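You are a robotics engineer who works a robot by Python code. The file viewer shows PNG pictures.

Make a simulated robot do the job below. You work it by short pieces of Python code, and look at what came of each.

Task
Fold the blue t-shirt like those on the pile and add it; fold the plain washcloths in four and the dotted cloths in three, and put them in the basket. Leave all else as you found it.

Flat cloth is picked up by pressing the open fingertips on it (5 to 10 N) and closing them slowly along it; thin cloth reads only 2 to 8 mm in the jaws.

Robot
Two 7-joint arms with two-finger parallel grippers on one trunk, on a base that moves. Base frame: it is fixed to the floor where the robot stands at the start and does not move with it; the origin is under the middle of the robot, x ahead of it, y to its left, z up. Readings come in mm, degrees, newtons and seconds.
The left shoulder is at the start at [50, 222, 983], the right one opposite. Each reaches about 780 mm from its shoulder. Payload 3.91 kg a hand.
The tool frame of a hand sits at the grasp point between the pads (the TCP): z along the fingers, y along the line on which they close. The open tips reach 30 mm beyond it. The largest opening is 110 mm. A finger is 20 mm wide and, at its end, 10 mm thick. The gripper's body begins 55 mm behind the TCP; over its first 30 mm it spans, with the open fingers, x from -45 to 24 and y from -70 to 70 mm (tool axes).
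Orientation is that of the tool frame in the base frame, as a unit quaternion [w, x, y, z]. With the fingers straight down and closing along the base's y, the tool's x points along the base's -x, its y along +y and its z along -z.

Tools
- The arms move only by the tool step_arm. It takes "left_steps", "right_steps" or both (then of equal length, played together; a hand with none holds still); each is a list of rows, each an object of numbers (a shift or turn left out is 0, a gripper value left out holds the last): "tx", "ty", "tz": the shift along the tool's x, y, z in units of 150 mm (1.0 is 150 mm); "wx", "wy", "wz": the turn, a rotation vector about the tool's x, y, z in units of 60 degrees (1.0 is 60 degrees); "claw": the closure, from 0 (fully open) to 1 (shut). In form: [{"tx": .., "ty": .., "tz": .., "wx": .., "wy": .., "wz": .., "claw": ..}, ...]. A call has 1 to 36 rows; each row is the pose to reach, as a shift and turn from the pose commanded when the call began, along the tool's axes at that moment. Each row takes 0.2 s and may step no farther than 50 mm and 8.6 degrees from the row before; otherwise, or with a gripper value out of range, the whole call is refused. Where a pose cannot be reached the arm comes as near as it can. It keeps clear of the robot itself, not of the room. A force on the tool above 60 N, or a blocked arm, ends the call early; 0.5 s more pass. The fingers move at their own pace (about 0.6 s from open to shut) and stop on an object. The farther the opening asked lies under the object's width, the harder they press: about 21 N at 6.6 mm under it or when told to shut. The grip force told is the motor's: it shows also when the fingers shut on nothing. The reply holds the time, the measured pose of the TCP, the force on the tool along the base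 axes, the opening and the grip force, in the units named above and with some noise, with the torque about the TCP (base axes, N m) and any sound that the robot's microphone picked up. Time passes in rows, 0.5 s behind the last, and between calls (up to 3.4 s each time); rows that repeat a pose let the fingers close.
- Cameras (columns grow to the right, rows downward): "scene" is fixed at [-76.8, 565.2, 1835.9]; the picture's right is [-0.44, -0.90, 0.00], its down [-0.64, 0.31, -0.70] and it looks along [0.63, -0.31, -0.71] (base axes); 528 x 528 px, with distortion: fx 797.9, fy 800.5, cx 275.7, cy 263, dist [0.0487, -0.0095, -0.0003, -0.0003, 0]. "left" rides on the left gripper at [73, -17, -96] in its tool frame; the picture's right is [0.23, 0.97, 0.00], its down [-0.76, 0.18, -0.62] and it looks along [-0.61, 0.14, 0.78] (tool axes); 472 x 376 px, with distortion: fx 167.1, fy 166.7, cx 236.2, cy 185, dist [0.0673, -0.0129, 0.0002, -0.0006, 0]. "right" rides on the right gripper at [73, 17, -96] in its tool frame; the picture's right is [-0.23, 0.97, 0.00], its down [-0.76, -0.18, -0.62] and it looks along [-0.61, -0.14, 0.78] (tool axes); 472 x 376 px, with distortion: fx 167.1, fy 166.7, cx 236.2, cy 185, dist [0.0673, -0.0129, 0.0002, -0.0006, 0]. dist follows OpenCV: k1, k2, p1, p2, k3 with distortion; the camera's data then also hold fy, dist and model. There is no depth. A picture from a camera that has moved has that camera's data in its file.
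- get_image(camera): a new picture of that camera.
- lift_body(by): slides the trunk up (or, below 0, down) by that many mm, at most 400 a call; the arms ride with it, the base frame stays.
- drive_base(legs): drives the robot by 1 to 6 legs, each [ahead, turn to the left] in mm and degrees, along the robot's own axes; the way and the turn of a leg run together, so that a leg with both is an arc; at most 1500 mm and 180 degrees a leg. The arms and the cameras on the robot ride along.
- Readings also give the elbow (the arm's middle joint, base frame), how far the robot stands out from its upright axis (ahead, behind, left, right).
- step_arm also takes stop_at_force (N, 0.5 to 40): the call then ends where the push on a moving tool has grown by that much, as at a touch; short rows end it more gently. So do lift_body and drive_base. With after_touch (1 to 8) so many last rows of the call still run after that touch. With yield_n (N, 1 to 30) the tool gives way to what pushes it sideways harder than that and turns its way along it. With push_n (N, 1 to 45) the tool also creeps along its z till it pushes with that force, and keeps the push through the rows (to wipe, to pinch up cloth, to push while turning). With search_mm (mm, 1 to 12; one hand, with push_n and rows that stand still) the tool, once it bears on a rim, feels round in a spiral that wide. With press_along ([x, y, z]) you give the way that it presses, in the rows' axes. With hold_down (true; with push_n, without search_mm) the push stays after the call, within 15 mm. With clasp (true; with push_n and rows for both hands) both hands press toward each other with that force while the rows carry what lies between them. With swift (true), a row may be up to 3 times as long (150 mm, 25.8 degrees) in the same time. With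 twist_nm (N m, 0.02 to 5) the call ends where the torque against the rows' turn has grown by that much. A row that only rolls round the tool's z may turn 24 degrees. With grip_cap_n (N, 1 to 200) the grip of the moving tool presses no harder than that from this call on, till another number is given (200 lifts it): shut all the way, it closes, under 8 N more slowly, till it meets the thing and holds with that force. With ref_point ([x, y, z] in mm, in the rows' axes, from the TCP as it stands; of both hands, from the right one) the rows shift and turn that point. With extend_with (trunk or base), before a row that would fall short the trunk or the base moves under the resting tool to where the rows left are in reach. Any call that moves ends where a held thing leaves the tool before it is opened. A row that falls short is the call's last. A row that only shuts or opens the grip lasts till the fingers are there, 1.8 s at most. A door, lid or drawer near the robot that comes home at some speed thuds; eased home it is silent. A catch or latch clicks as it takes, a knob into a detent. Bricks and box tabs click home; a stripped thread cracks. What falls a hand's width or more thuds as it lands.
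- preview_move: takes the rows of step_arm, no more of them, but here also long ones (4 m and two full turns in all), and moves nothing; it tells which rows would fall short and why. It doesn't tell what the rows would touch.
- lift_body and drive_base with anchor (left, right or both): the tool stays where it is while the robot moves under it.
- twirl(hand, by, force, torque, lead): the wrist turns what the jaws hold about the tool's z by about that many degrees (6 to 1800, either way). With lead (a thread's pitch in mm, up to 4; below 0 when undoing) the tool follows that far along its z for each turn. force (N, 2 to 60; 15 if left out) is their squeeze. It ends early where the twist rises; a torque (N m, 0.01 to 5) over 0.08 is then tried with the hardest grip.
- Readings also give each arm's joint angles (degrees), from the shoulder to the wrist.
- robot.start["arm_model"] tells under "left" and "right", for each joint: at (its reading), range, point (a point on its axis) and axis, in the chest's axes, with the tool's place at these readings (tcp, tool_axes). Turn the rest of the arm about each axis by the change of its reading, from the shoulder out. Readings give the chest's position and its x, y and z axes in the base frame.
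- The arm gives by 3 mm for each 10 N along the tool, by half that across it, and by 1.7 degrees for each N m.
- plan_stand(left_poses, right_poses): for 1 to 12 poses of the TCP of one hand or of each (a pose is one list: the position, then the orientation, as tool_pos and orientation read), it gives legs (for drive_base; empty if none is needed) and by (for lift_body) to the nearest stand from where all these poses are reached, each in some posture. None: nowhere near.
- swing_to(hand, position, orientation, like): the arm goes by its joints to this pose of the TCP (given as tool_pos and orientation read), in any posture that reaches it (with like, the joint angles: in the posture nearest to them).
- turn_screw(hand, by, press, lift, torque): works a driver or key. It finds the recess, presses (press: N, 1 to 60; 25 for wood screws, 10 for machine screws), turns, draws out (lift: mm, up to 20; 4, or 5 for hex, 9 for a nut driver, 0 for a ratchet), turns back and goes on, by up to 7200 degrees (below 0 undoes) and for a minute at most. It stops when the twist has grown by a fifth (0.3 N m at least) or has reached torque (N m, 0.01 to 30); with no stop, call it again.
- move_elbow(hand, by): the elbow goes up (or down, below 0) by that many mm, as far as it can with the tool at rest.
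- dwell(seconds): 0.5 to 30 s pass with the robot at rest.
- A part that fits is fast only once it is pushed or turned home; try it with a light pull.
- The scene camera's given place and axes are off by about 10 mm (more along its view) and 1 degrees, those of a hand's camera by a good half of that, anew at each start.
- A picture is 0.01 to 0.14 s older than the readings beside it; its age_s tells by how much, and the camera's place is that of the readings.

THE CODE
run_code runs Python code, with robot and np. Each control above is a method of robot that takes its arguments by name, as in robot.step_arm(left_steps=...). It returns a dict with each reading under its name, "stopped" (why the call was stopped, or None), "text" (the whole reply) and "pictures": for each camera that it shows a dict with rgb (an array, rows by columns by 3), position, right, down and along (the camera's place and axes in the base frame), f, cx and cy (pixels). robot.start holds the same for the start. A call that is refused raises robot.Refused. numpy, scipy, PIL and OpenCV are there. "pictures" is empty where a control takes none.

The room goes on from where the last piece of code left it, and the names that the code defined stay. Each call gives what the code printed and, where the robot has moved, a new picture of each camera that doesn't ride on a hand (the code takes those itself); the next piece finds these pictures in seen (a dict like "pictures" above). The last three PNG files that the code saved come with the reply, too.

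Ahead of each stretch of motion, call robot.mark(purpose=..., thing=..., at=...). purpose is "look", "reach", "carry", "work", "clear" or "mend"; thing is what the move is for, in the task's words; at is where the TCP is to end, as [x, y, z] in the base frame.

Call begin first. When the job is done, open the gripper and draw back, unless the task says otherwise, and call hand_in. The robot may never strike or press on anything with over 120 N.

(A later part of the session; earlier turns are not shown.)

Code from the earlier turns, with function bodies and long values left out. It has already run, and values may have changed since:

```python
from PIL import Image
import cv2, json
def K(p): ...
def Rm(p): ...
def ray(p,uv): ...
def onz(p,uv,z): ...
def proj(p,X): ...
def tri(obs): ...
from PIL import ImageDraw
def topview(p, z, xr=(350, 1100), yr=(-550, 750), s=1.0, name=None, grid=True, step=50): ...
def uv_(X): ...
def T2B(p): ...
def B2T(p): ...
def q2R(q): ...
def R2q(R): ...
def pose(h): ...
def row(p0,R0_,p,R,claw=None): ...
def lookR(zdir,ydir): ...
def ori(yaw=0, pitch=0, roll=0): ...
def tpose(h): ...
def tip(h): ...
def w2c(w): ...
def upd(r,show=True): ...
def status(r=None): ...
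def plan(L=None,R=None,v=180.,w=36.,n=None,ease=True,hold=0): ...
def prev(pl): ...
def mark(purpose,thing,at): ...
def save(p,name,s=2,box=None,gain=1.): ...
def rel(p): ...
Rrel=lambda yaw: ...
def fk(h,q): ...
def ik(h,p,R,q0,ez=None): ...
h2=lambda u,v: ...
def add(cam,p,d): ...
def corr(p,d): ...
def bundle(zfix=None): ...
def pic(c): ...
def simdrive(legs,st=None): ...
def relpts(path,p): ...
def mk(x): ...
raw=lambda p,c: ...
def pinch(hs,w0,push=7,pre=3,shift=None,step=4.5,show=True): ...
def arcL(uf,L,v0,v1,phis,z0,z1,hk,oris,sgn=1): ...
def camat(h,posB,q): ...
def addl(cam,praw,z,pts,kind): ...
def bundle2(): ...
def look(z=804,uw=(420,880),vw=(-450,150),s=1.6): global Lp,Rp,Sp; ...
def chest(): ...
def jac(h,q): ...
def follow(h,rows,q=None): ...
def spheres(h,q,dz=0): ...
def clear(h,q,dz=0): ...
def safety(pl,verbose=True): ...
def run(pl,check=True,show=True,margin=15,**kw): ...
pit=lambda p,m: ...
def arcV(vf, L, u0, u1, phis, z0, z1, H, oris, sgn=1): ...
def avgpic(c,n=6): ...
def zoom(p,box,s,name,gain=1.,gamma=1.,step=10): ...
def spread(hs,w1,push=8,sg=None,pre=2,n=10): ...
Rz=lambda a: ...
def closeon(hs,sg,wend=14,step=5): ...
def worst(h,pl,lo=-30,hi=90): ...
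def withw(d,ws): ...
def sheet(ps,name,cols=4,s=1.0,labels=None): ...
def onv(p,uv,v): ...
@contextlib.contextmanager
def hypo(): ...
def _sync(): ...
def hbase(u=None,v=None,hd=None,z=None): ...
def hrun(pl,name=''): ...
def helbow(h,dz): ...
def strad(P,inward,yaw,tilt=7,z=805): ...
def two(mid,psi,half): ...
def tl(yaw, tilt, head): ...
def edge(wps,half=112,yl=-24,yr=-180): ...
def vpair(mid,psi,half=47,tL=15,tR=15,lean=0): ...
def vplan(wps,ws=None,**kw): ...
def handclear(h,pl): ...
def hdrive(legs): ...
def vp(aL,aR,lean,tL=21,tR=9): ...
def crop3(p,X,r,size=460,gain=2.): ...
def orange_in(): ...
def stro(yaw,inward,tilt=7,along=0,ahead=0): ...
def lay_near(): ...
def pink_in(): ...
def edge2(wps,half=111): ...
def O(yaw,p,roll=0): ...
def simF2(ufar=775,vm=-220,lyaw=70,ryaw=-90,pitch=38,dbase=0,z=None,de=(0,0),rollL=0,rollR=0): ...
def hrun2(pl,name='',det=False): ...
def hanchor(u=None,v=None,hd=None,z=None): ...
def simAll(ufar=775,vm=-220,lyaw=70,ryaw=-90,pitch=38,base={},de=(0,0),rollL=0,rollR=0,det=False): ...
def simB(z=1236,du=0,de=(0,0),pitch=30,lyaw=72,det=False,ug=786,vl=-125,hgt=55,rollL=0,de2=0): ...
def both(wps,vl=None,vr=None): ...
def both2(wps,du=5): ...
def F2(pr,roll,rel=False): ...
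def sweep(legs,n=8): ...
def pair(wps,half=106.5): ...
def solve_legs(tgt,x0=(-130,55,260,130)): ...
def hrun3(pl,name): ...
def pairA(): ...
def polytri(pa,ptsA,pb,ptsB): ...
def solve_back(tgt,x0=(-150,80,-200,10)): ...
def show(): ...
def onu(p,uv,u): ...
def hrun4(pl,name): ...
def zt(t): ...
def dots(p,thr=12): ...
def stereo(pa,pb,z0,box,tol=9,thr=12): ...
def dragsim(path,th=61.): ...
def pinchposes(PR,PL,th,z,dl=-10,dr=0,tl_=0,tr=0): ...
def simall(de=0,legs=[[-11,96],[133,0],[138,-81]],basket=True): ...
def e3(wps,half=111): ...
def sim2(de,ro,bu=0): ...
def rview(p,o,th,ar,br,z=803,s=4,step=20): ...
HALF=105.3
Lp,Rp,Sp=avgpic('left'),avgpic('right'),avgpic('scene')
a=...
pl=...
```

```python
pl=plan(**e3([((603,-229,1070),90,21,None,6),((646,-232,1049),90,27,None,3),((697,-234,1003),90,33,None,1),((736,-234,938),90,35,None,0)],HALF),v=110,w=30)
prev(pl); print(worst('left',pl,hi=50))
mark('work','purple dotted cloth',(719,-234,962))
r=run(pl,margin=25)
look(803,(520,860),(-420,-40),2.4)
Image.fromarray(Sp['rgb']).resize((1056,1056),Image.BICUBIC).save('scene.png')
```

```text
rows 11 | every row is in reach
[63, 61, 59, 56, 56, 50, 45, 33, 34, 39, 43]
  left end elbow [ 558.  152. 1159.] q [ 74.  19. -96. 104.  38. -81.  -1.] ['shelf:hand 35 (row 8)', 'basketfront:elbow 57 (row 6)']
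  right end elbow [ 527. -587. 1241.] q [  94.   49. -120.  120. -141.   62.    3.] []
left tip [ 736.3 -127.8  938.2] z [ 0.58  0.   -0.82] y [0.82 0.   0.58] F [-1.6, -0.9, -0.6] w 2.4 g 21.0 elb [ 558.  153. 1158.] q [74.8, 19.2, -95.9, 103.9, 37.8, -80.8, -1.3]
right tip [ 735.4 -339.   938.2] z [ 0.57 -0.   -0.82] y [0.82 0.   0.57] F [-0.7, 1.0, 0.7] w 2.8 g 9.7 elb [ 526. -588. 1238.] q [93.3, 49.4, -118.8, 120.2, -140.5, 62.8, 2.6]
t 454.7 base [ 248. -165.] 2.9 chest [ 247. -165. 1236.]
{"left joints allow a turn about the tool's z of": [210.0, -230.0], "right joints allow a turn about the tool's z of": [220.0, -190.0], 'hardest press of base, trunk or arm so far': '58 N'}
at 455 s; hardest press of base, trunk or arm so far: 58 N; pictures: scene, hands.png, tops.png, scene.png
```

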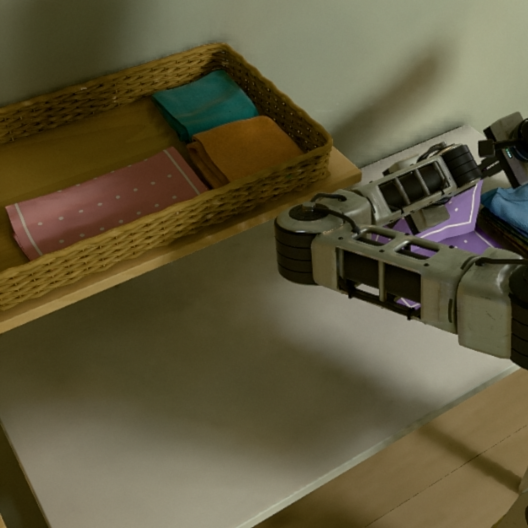

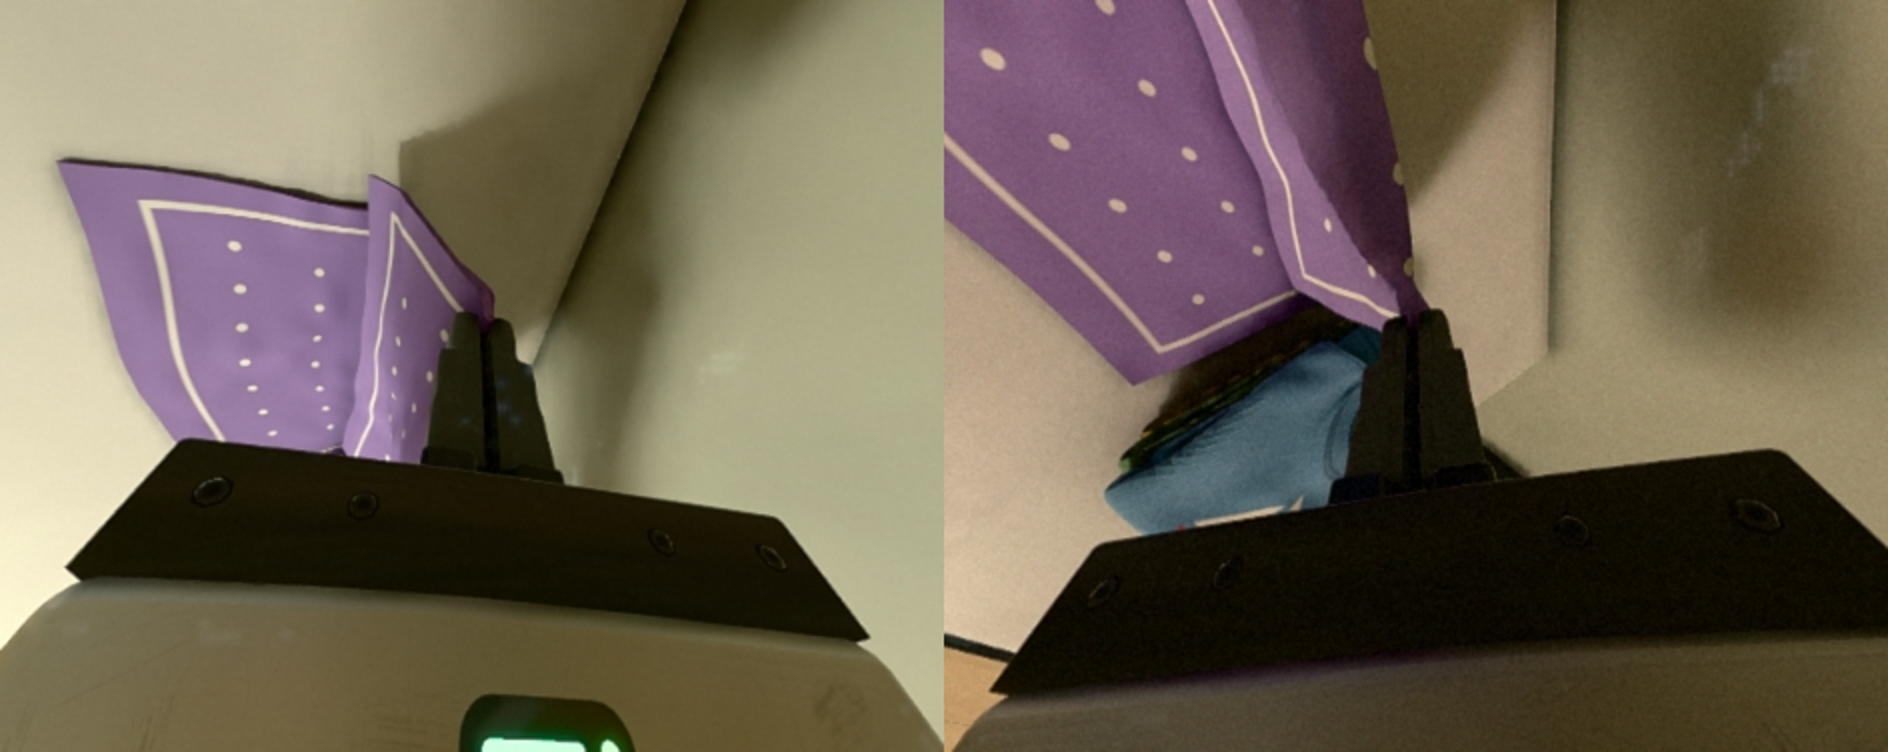

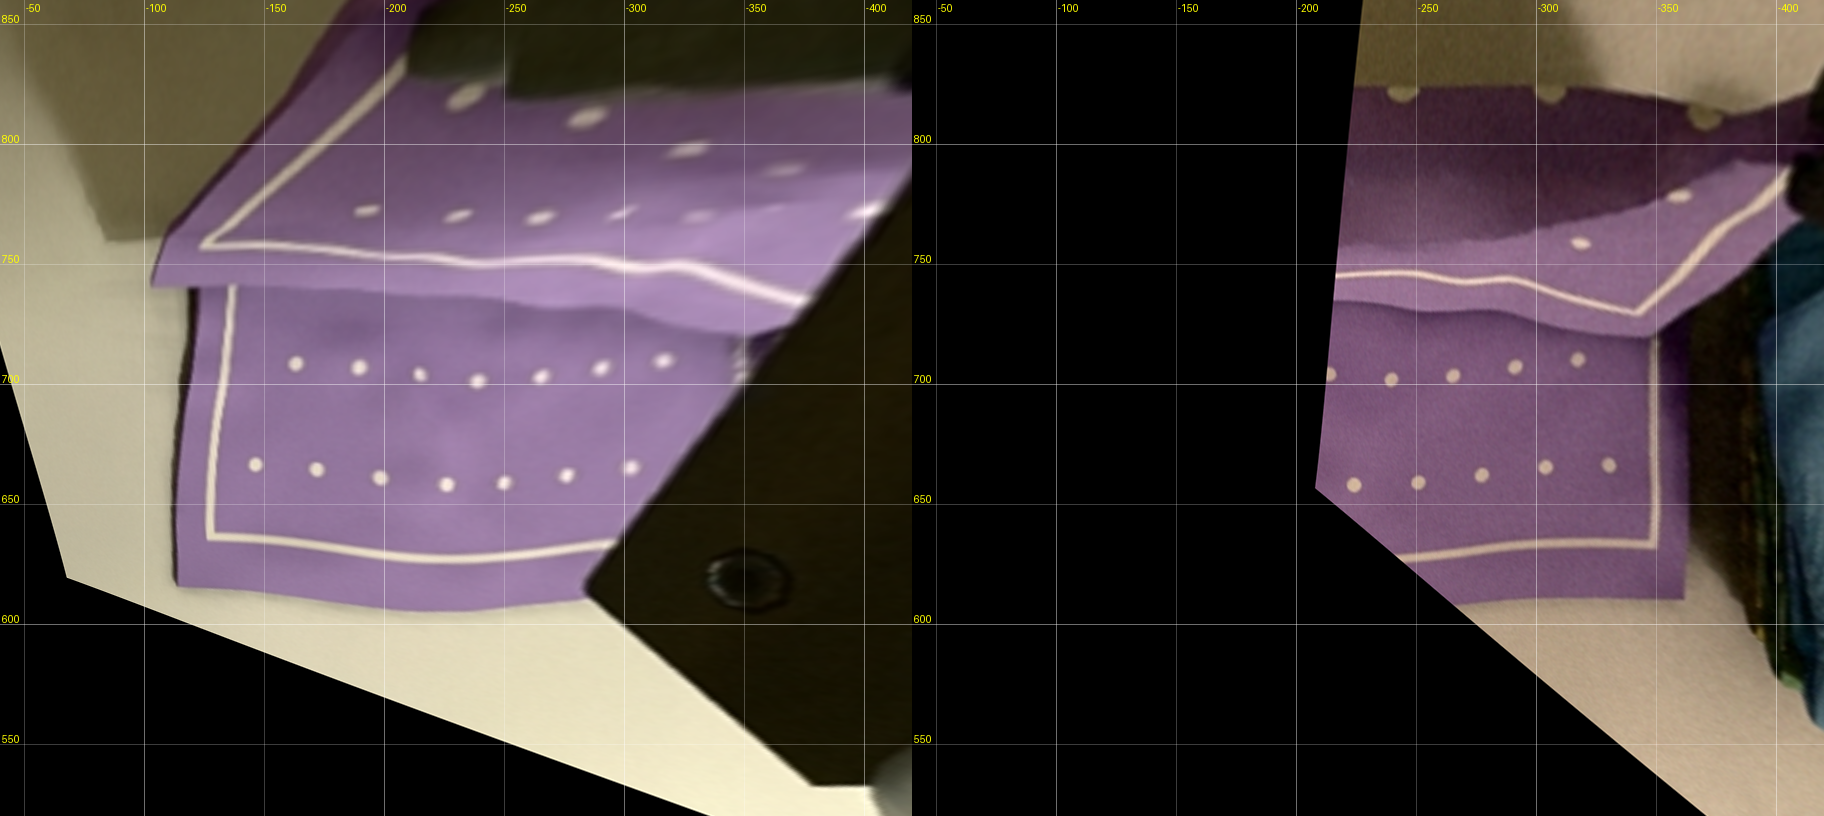

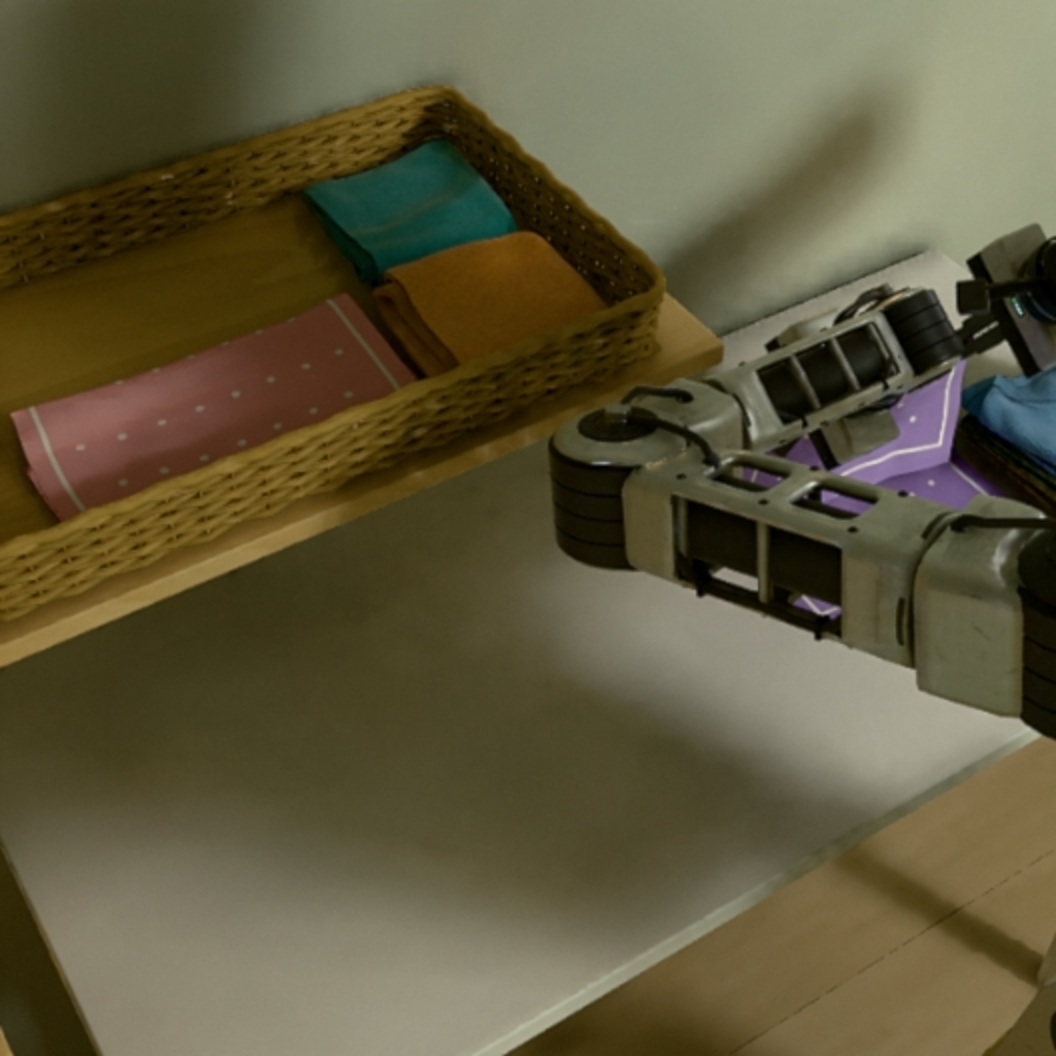

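```python
Lp,Rp,Sp=avgpic('left'),avgpic('right'),avgpic('scene')
def crop(p,x0,x1,y0,y1,s):
    im=Image.fromarray(cv2.resize(p['rgb'][y0:y1,x0:x1],None,fx=s,fy=s,interpolation=cv2.INTER_CUBIC)); d=ImageDraw.Draw(im,'RGBA')
    for x in range(int(np.ceil(x0/10))*10,x1,10): d.line([((x-x0+.5)*s,0),((x-x0+.5)*s,6)],fill='yellow'); d.text(((x-x0+.5)*s,6),str(x),fill='yellow')
    for y in range(int(np.ceil(y0/10))*10,y1,10): d.line([(0,(y-y0+.5)*s),(6,(y-y0+.5)*s)],fill='yellow'); d.text((8,(y-y0+.5)*s-5),str(y),fill='yellow')
    return np.array(im)
Image.fromarray(np.hstack([crop(Lp,150,250,75,235,6),crop(Rp,110,240,10,170,6),crop(Sp,400,500,130,290,6)])).save('hands.png')
print(tri([(Rp,(176.3,144.8)),(Sp,(474.7,230.3))]))
print(tri([(Rp,(179.8,138)),(Sp,(470.5,222.3))]))
```

```text
(array([ 720.3, -349.2,  805.3]), [np.float64(0.4), np.float64(0.4)])
(array([ 723.5, -335.3,  830.1]), [np.float64(0.7), np.float64(0.7)])
at 456 s; hardest press of base, trunk or arm so far: 58 N; pictures: hands.png
```

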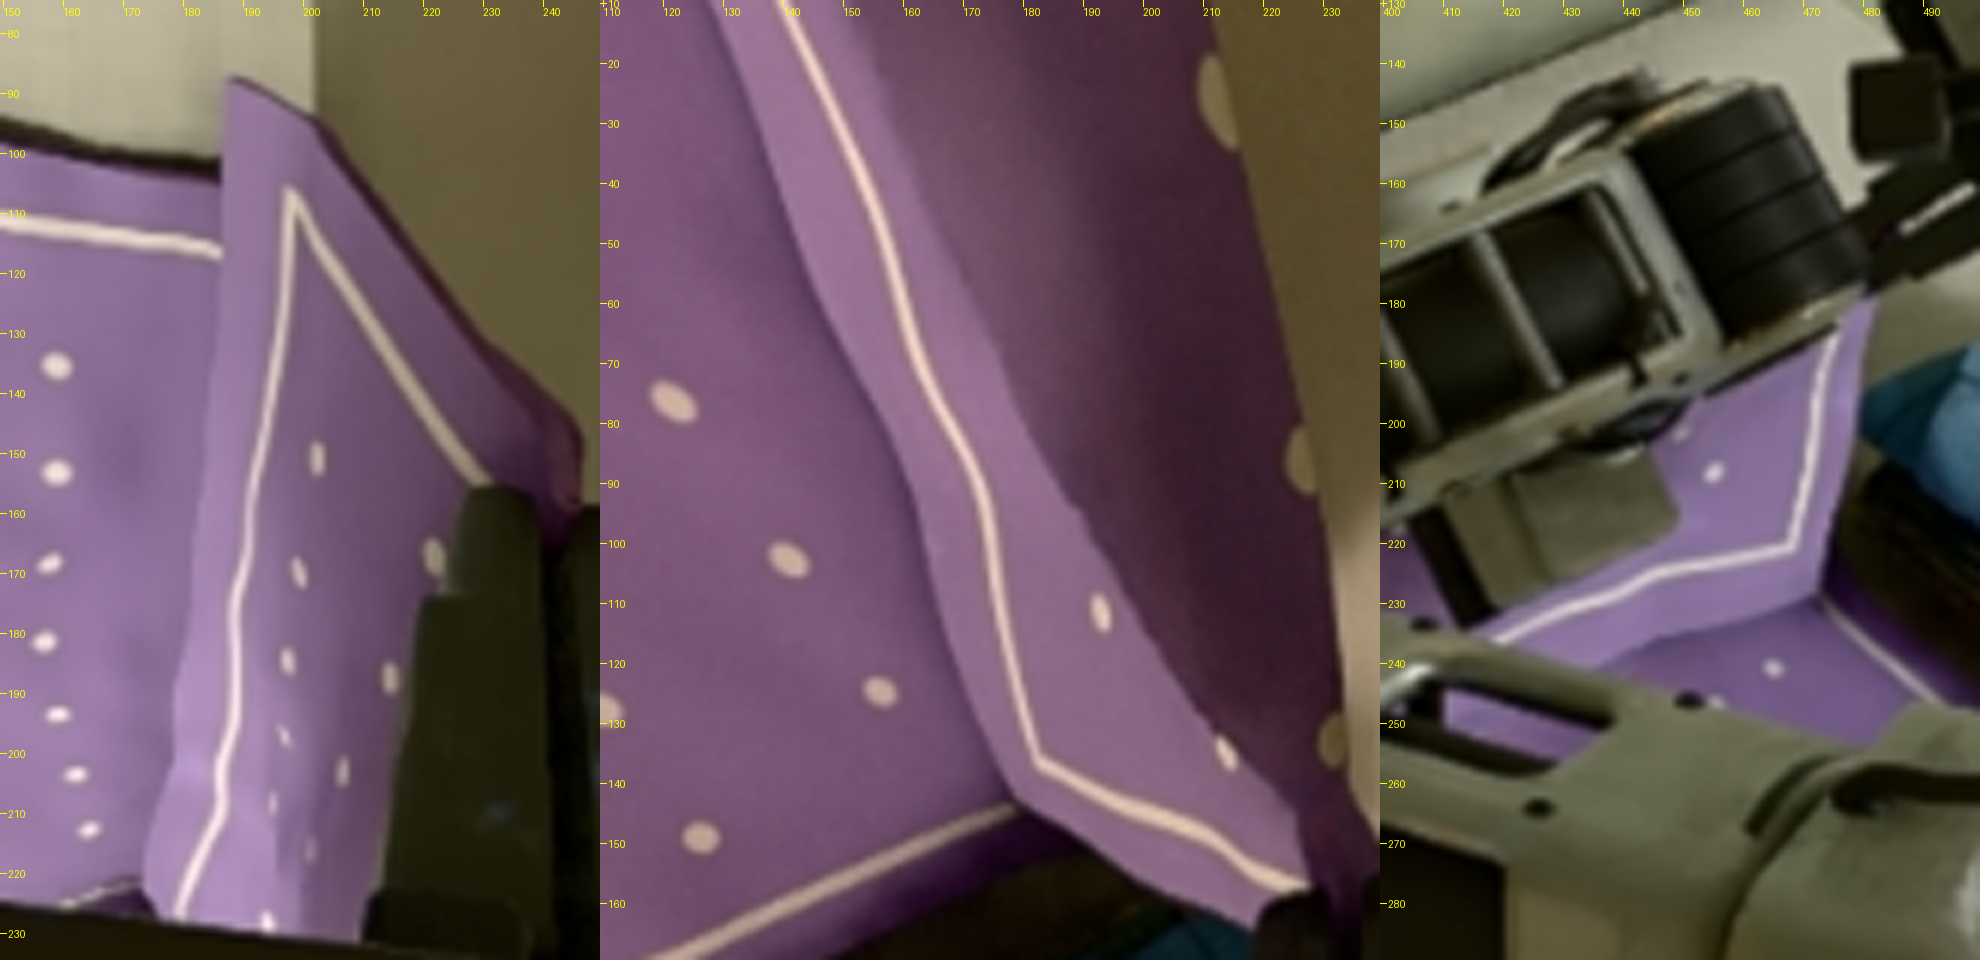

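```python
W_=[(750,946,35,0),(754,937,35,0),(716,929,33,1),(667,893,28,3),(630,846,24,5),(613,813,22,6)]
pl=plan(L=[((u+d,-237+HALF,z),O(-90,p),None) for u,z,p,d in W_],R=[((u-d,-237-HALF,z),O(-90,p),None) for u,z,p,d in W_],v=90,w=30)
prev(pl); print(worst('left',pl,hi=50))
mark('work','purple dotted cloth',(602,-237,841))
r=run(pl,margin=20)
look(806,(520,860),(-420,-40),2.4)
Image.fromarray(Sp['rgb']).resize((1056,1056),Image.BICUBIC).save('scene.png')
```

```text
rows 14 | every row is in reach
[39, 32, 35, 46, 48, 48, 49, 50, 51, 50, 48, 48, 47, 47]
  left end elbow [ 531.  148. 1091.] q [  61.   18. -104.  106.   34.  -79.    7.] ['shelf:fore 32 (row 2)', 'basketfront:fore 50 (row 2)', 'table:hand 70 (row 14)']
  right end elbow [ 520. -585. 1174.] q [  76.   48. -126.  124. -153.   63.   15.] ['table:hand 70 (row 14)', 'pile:hand 48 (row 14)']
left tip [ 619.4 -132.   812.8] z [ 0.38 -0.   -0.93] y [0.93 0.   0.38] F [0.9, -0.8, 2.2] w 2.4 g 20.7 elb [ 531.  148. 1090.] q [60.6, 18.4, -104.0, 106.1, 33.2, -79.0, 7.1]
right tip [ 607.7 -342.5  813.4] z [ 0.38 -0.   -0.93] y [0.93 0.   0.38] F [0.9, 0.8, 0.4] w 2.8 g 10.5 elb [ 520. -585. 1174.] q [76.0, 48.2, -126.2, 123.9, -153.5, 63.0, 14.7]
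t 459.0 base [ 248. -165.] 2.9 chest [ 247. -165. 1236.]
{"left joints allow a turn about the tool's z of": [220.0, -220.0], "right joints allow a turn about the tool's z of": [200.0, -200.0], 'hardest press of base, trunk or arm so far': '58 N'}
at 459 s; hardest press of base, trunk or arm so far: 58 N; pictures: scene, hands.png, tops.png, scene.png
```

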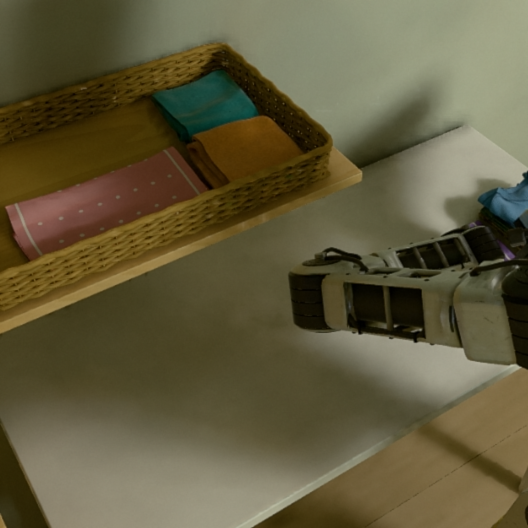

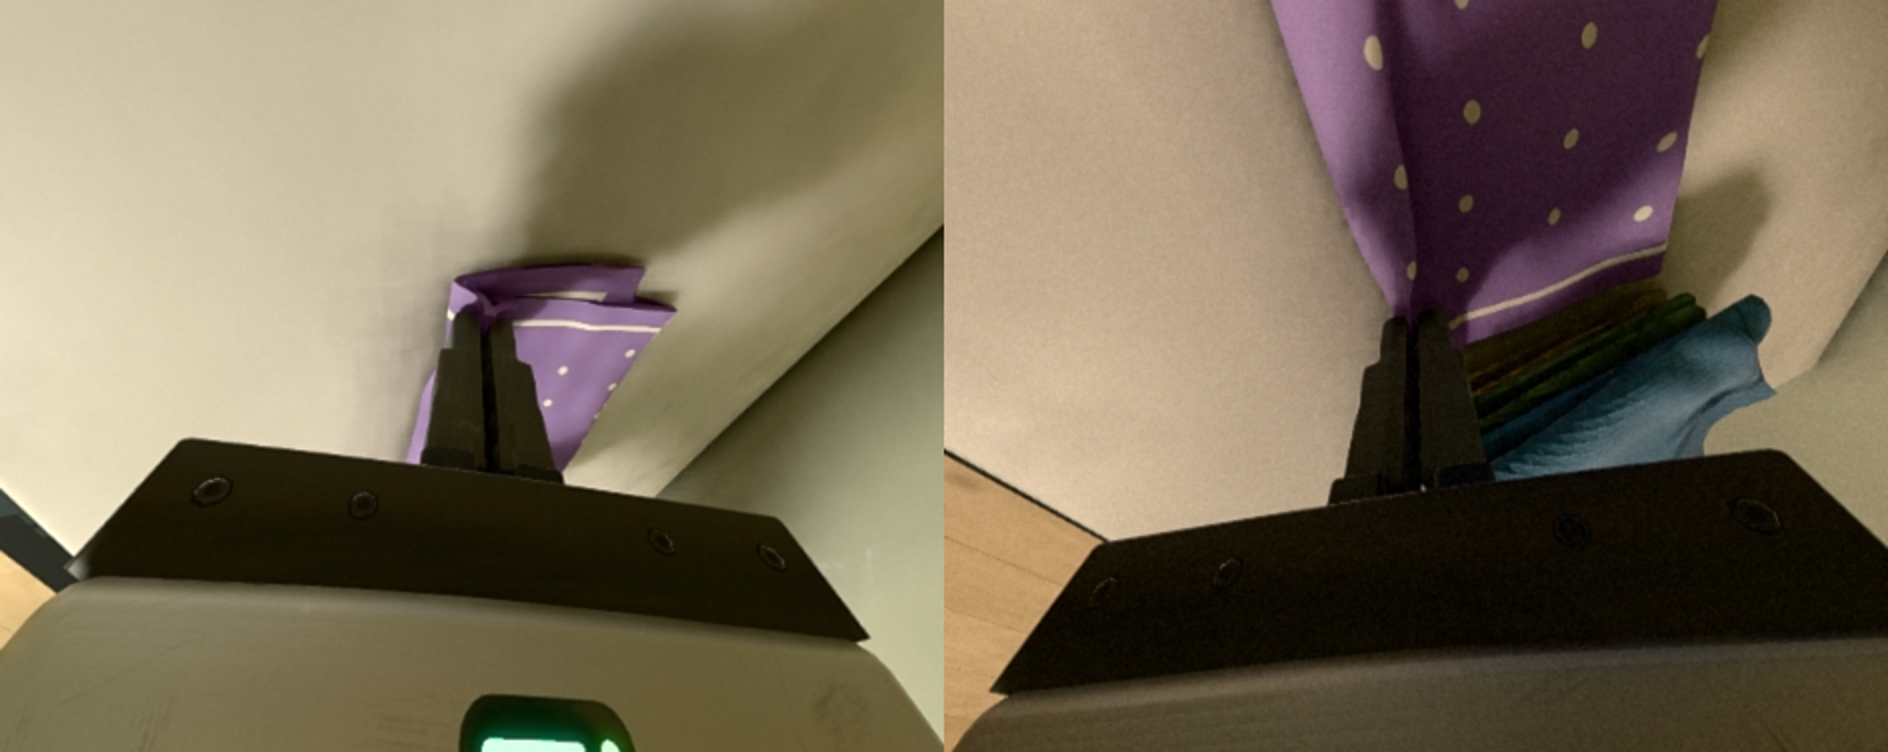

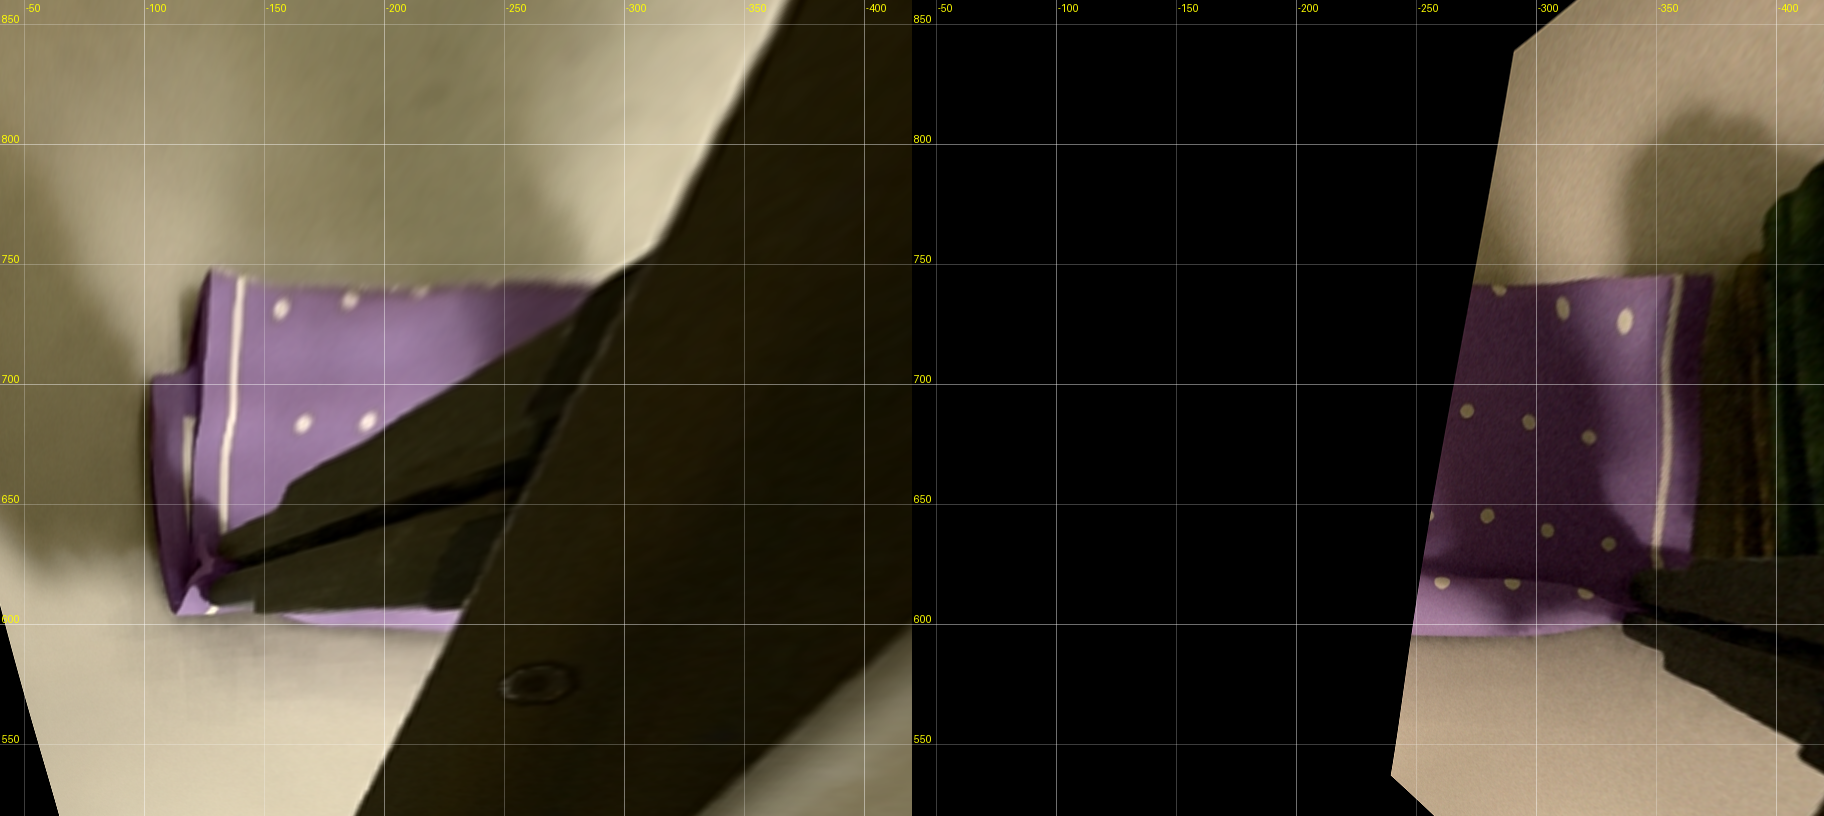

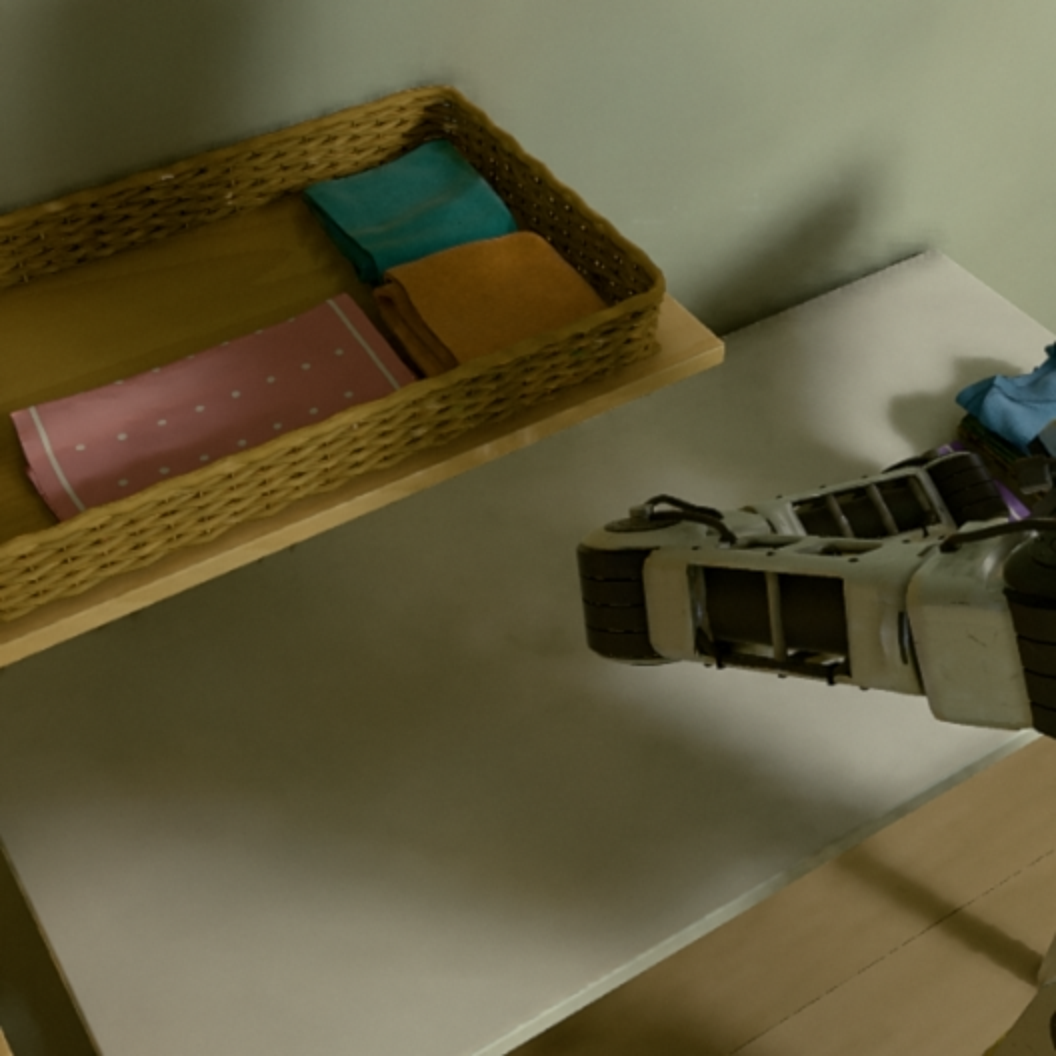

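```python
W_=[(652,862,27,3),(716,924,33,0),(757,947,36,0),(757,928,36,0),(738,893,34,1),(700,858,30,3),(652,827,25,5),(612,814,22,6)]
pl=plan(L=[((u+d,-238+HALF,z),O(-90,p),None) for u,z,p,d in W_],R=[((u-d,-238-HALF,z),O(-90,p),None) for u,z,p,d in W_],v=100,w=30)
prev(pl); print(worst('left',pl,hi=50))
mark('mend','purple dotted cloth',(601,-238,842))
r=run(pl,margin=20)
look(806,(520,860),(-420,-40),2.4)
```

```text
rows 22 | every row is in reach
[47, 48, 48, 49, 51, 49, 48, 47, 43, 35, 32, 29, 29, 37, 43, 48, 47, 47, 46, 47, 47, 47]
  left end elbow [ 530.  147. 1090.] q [  60.   18. -104.  106.   33.  -80.    7.] ['shelf:fore 31 (row 12)', 'basketfront:fore 49 (row 11)']
  right end elbow [ 518. -587. 1174.] q [  76.   49. -126.  124. -153.   63.   14.] ['pile:hand 31 (row 19)']
left tip [ 617.5 -132.4  814.3] z [ 0.37  0.   -0.93] y [ 0.93 -0.01  0.37] F [0.5, 0.5, -0.4] w 2.4 g 21.3 elb [ 531.  147. 1090.] q [60.5, 18.2, -103.6, 106.2, 33.9, -79.8, 6.3]
right tip [ 605.6 -343.4  813.8] z [ 0.37  0.   -0.93] y [ 0.93 -0.    0.37] F [-0.4, 2.4, -0.3] w 2.8 g 10.4 elb [ 519. -587. 1175.] q [76.1, 48.7, -126.3, 124.2, -153.2, 62.6, 14.7]
t 463.9 base [ 248. -165.] 2.9 chest [ 247. -165. 1236.]
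{"left joints allow a turn about the tool's z of": [220.0, -220.0], "right joints allow a turn about the tool's z of": [200.0, -200.0], 'hardest press of base, trunk or arm so far': '58 N'}
at 464 s; hardest press of base, trunk or arm so far: 58 N; pictures: scene, hands.png, tops.png
```

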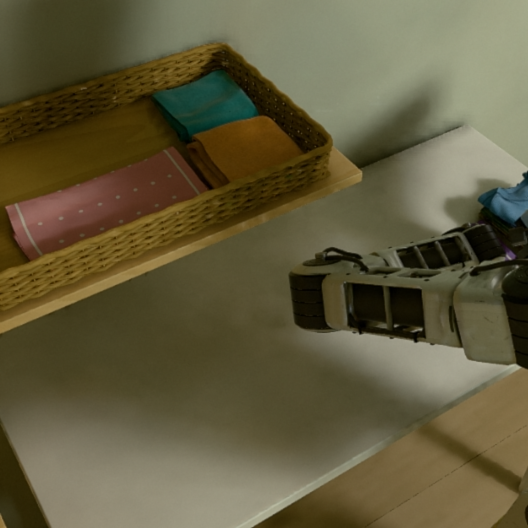

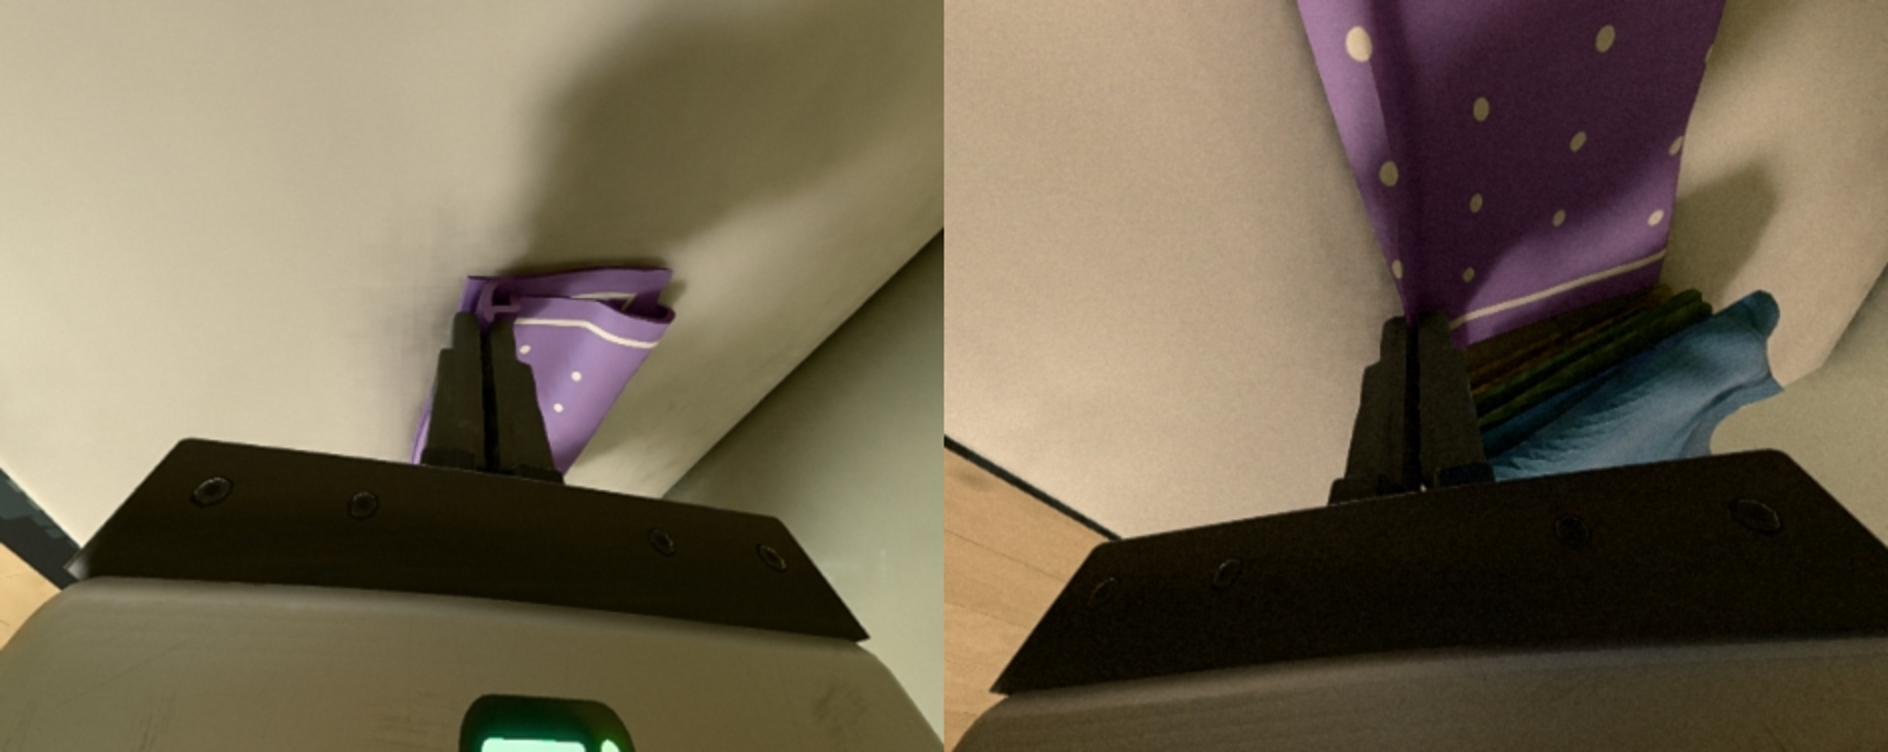

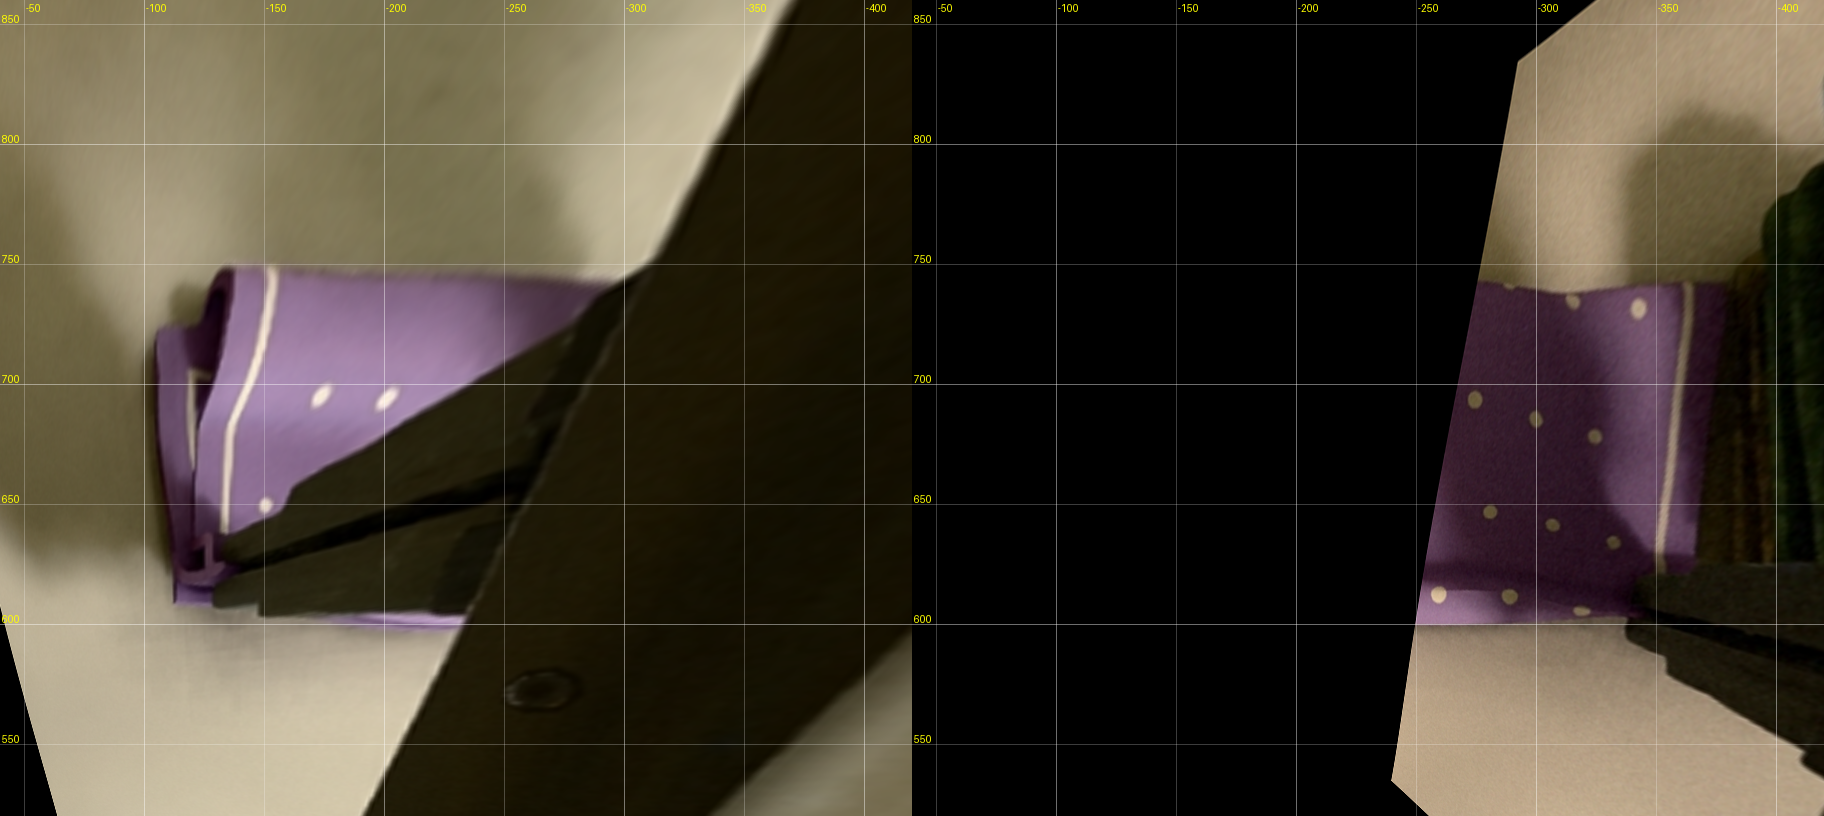

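```python
W_=[(611,814,22,6,12),(586,817,20,6,13),(592,834,14,5,30),(615,838,6,3,44)]
pl=plan(L=[((u+d,-238+HALF,z),O(-90,p),w) for u,z,p,d,w in W_],R=[((u-d,-238-HALF,z),O(-90,p),w) for u,z,p,d,w in W_],v=70,w=30)
for k in pl: pl[k]=[dict(tx=0,claw=float(w2c(12)))]+[dict(x,claw=min(x['claw'],float(w2c(12)))) for x in pl[k]]
prev(pl)
mark('reach','purple dotted cloth',(612,-238,868))
r=run(pl,margin=20)
look(806,(520,860),(-420,-40),2.4)
```

```text
rows 8 | every row is in reach
  left end elbow [ 541.  146. 1109.] q [ 64.  18. -96. 100.  57. -81.  -6.] ['shelf:fore 60 (row 8)']
  right end elbow [ 532. -580. 1212.] q [  86.   47. -125.  118. -119.   58.   -6.] ['pile:hand 48 (row 1)']
left tip [ 618.5 -133.4  838.3] z [ 0.11 -0.   -0.99] y [0.99 0.   0.11] F [-0.7, 0.6, 0.9] w 44.4 g 0.1 elb [ 540.  146. 1107.] q [63.8, 18.0, -95.4, 100.3, 56.6, -81.0, -6.3]
right tip [ 612.1 -342.9  838.3] z [ 0.11  0.   -0.99] y [0.99 0.   0.11] F [-0.7, 1.8, 0.0] w 44.4 g 0.1 elb [ 524. -586. 1199.] q [82.4, 49.0, -119.7, 118.2, -120.3, 61.0, -7.5]
t 471.1 base [ 248. -165.] 2.9 chest [ 247. -165. 1236.]
{"left joints allow a turn about the tool's z of": [180.0, -220.0], "right joints allow a turn about the tool's z of": [190.0, -170.0], 'hardest press of base, trunk or arm so far': '58 N'}
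at 471 s; hardest press of base, trunk or arm so far: 58 N; pictures: scene, hands.png, tops.png
```

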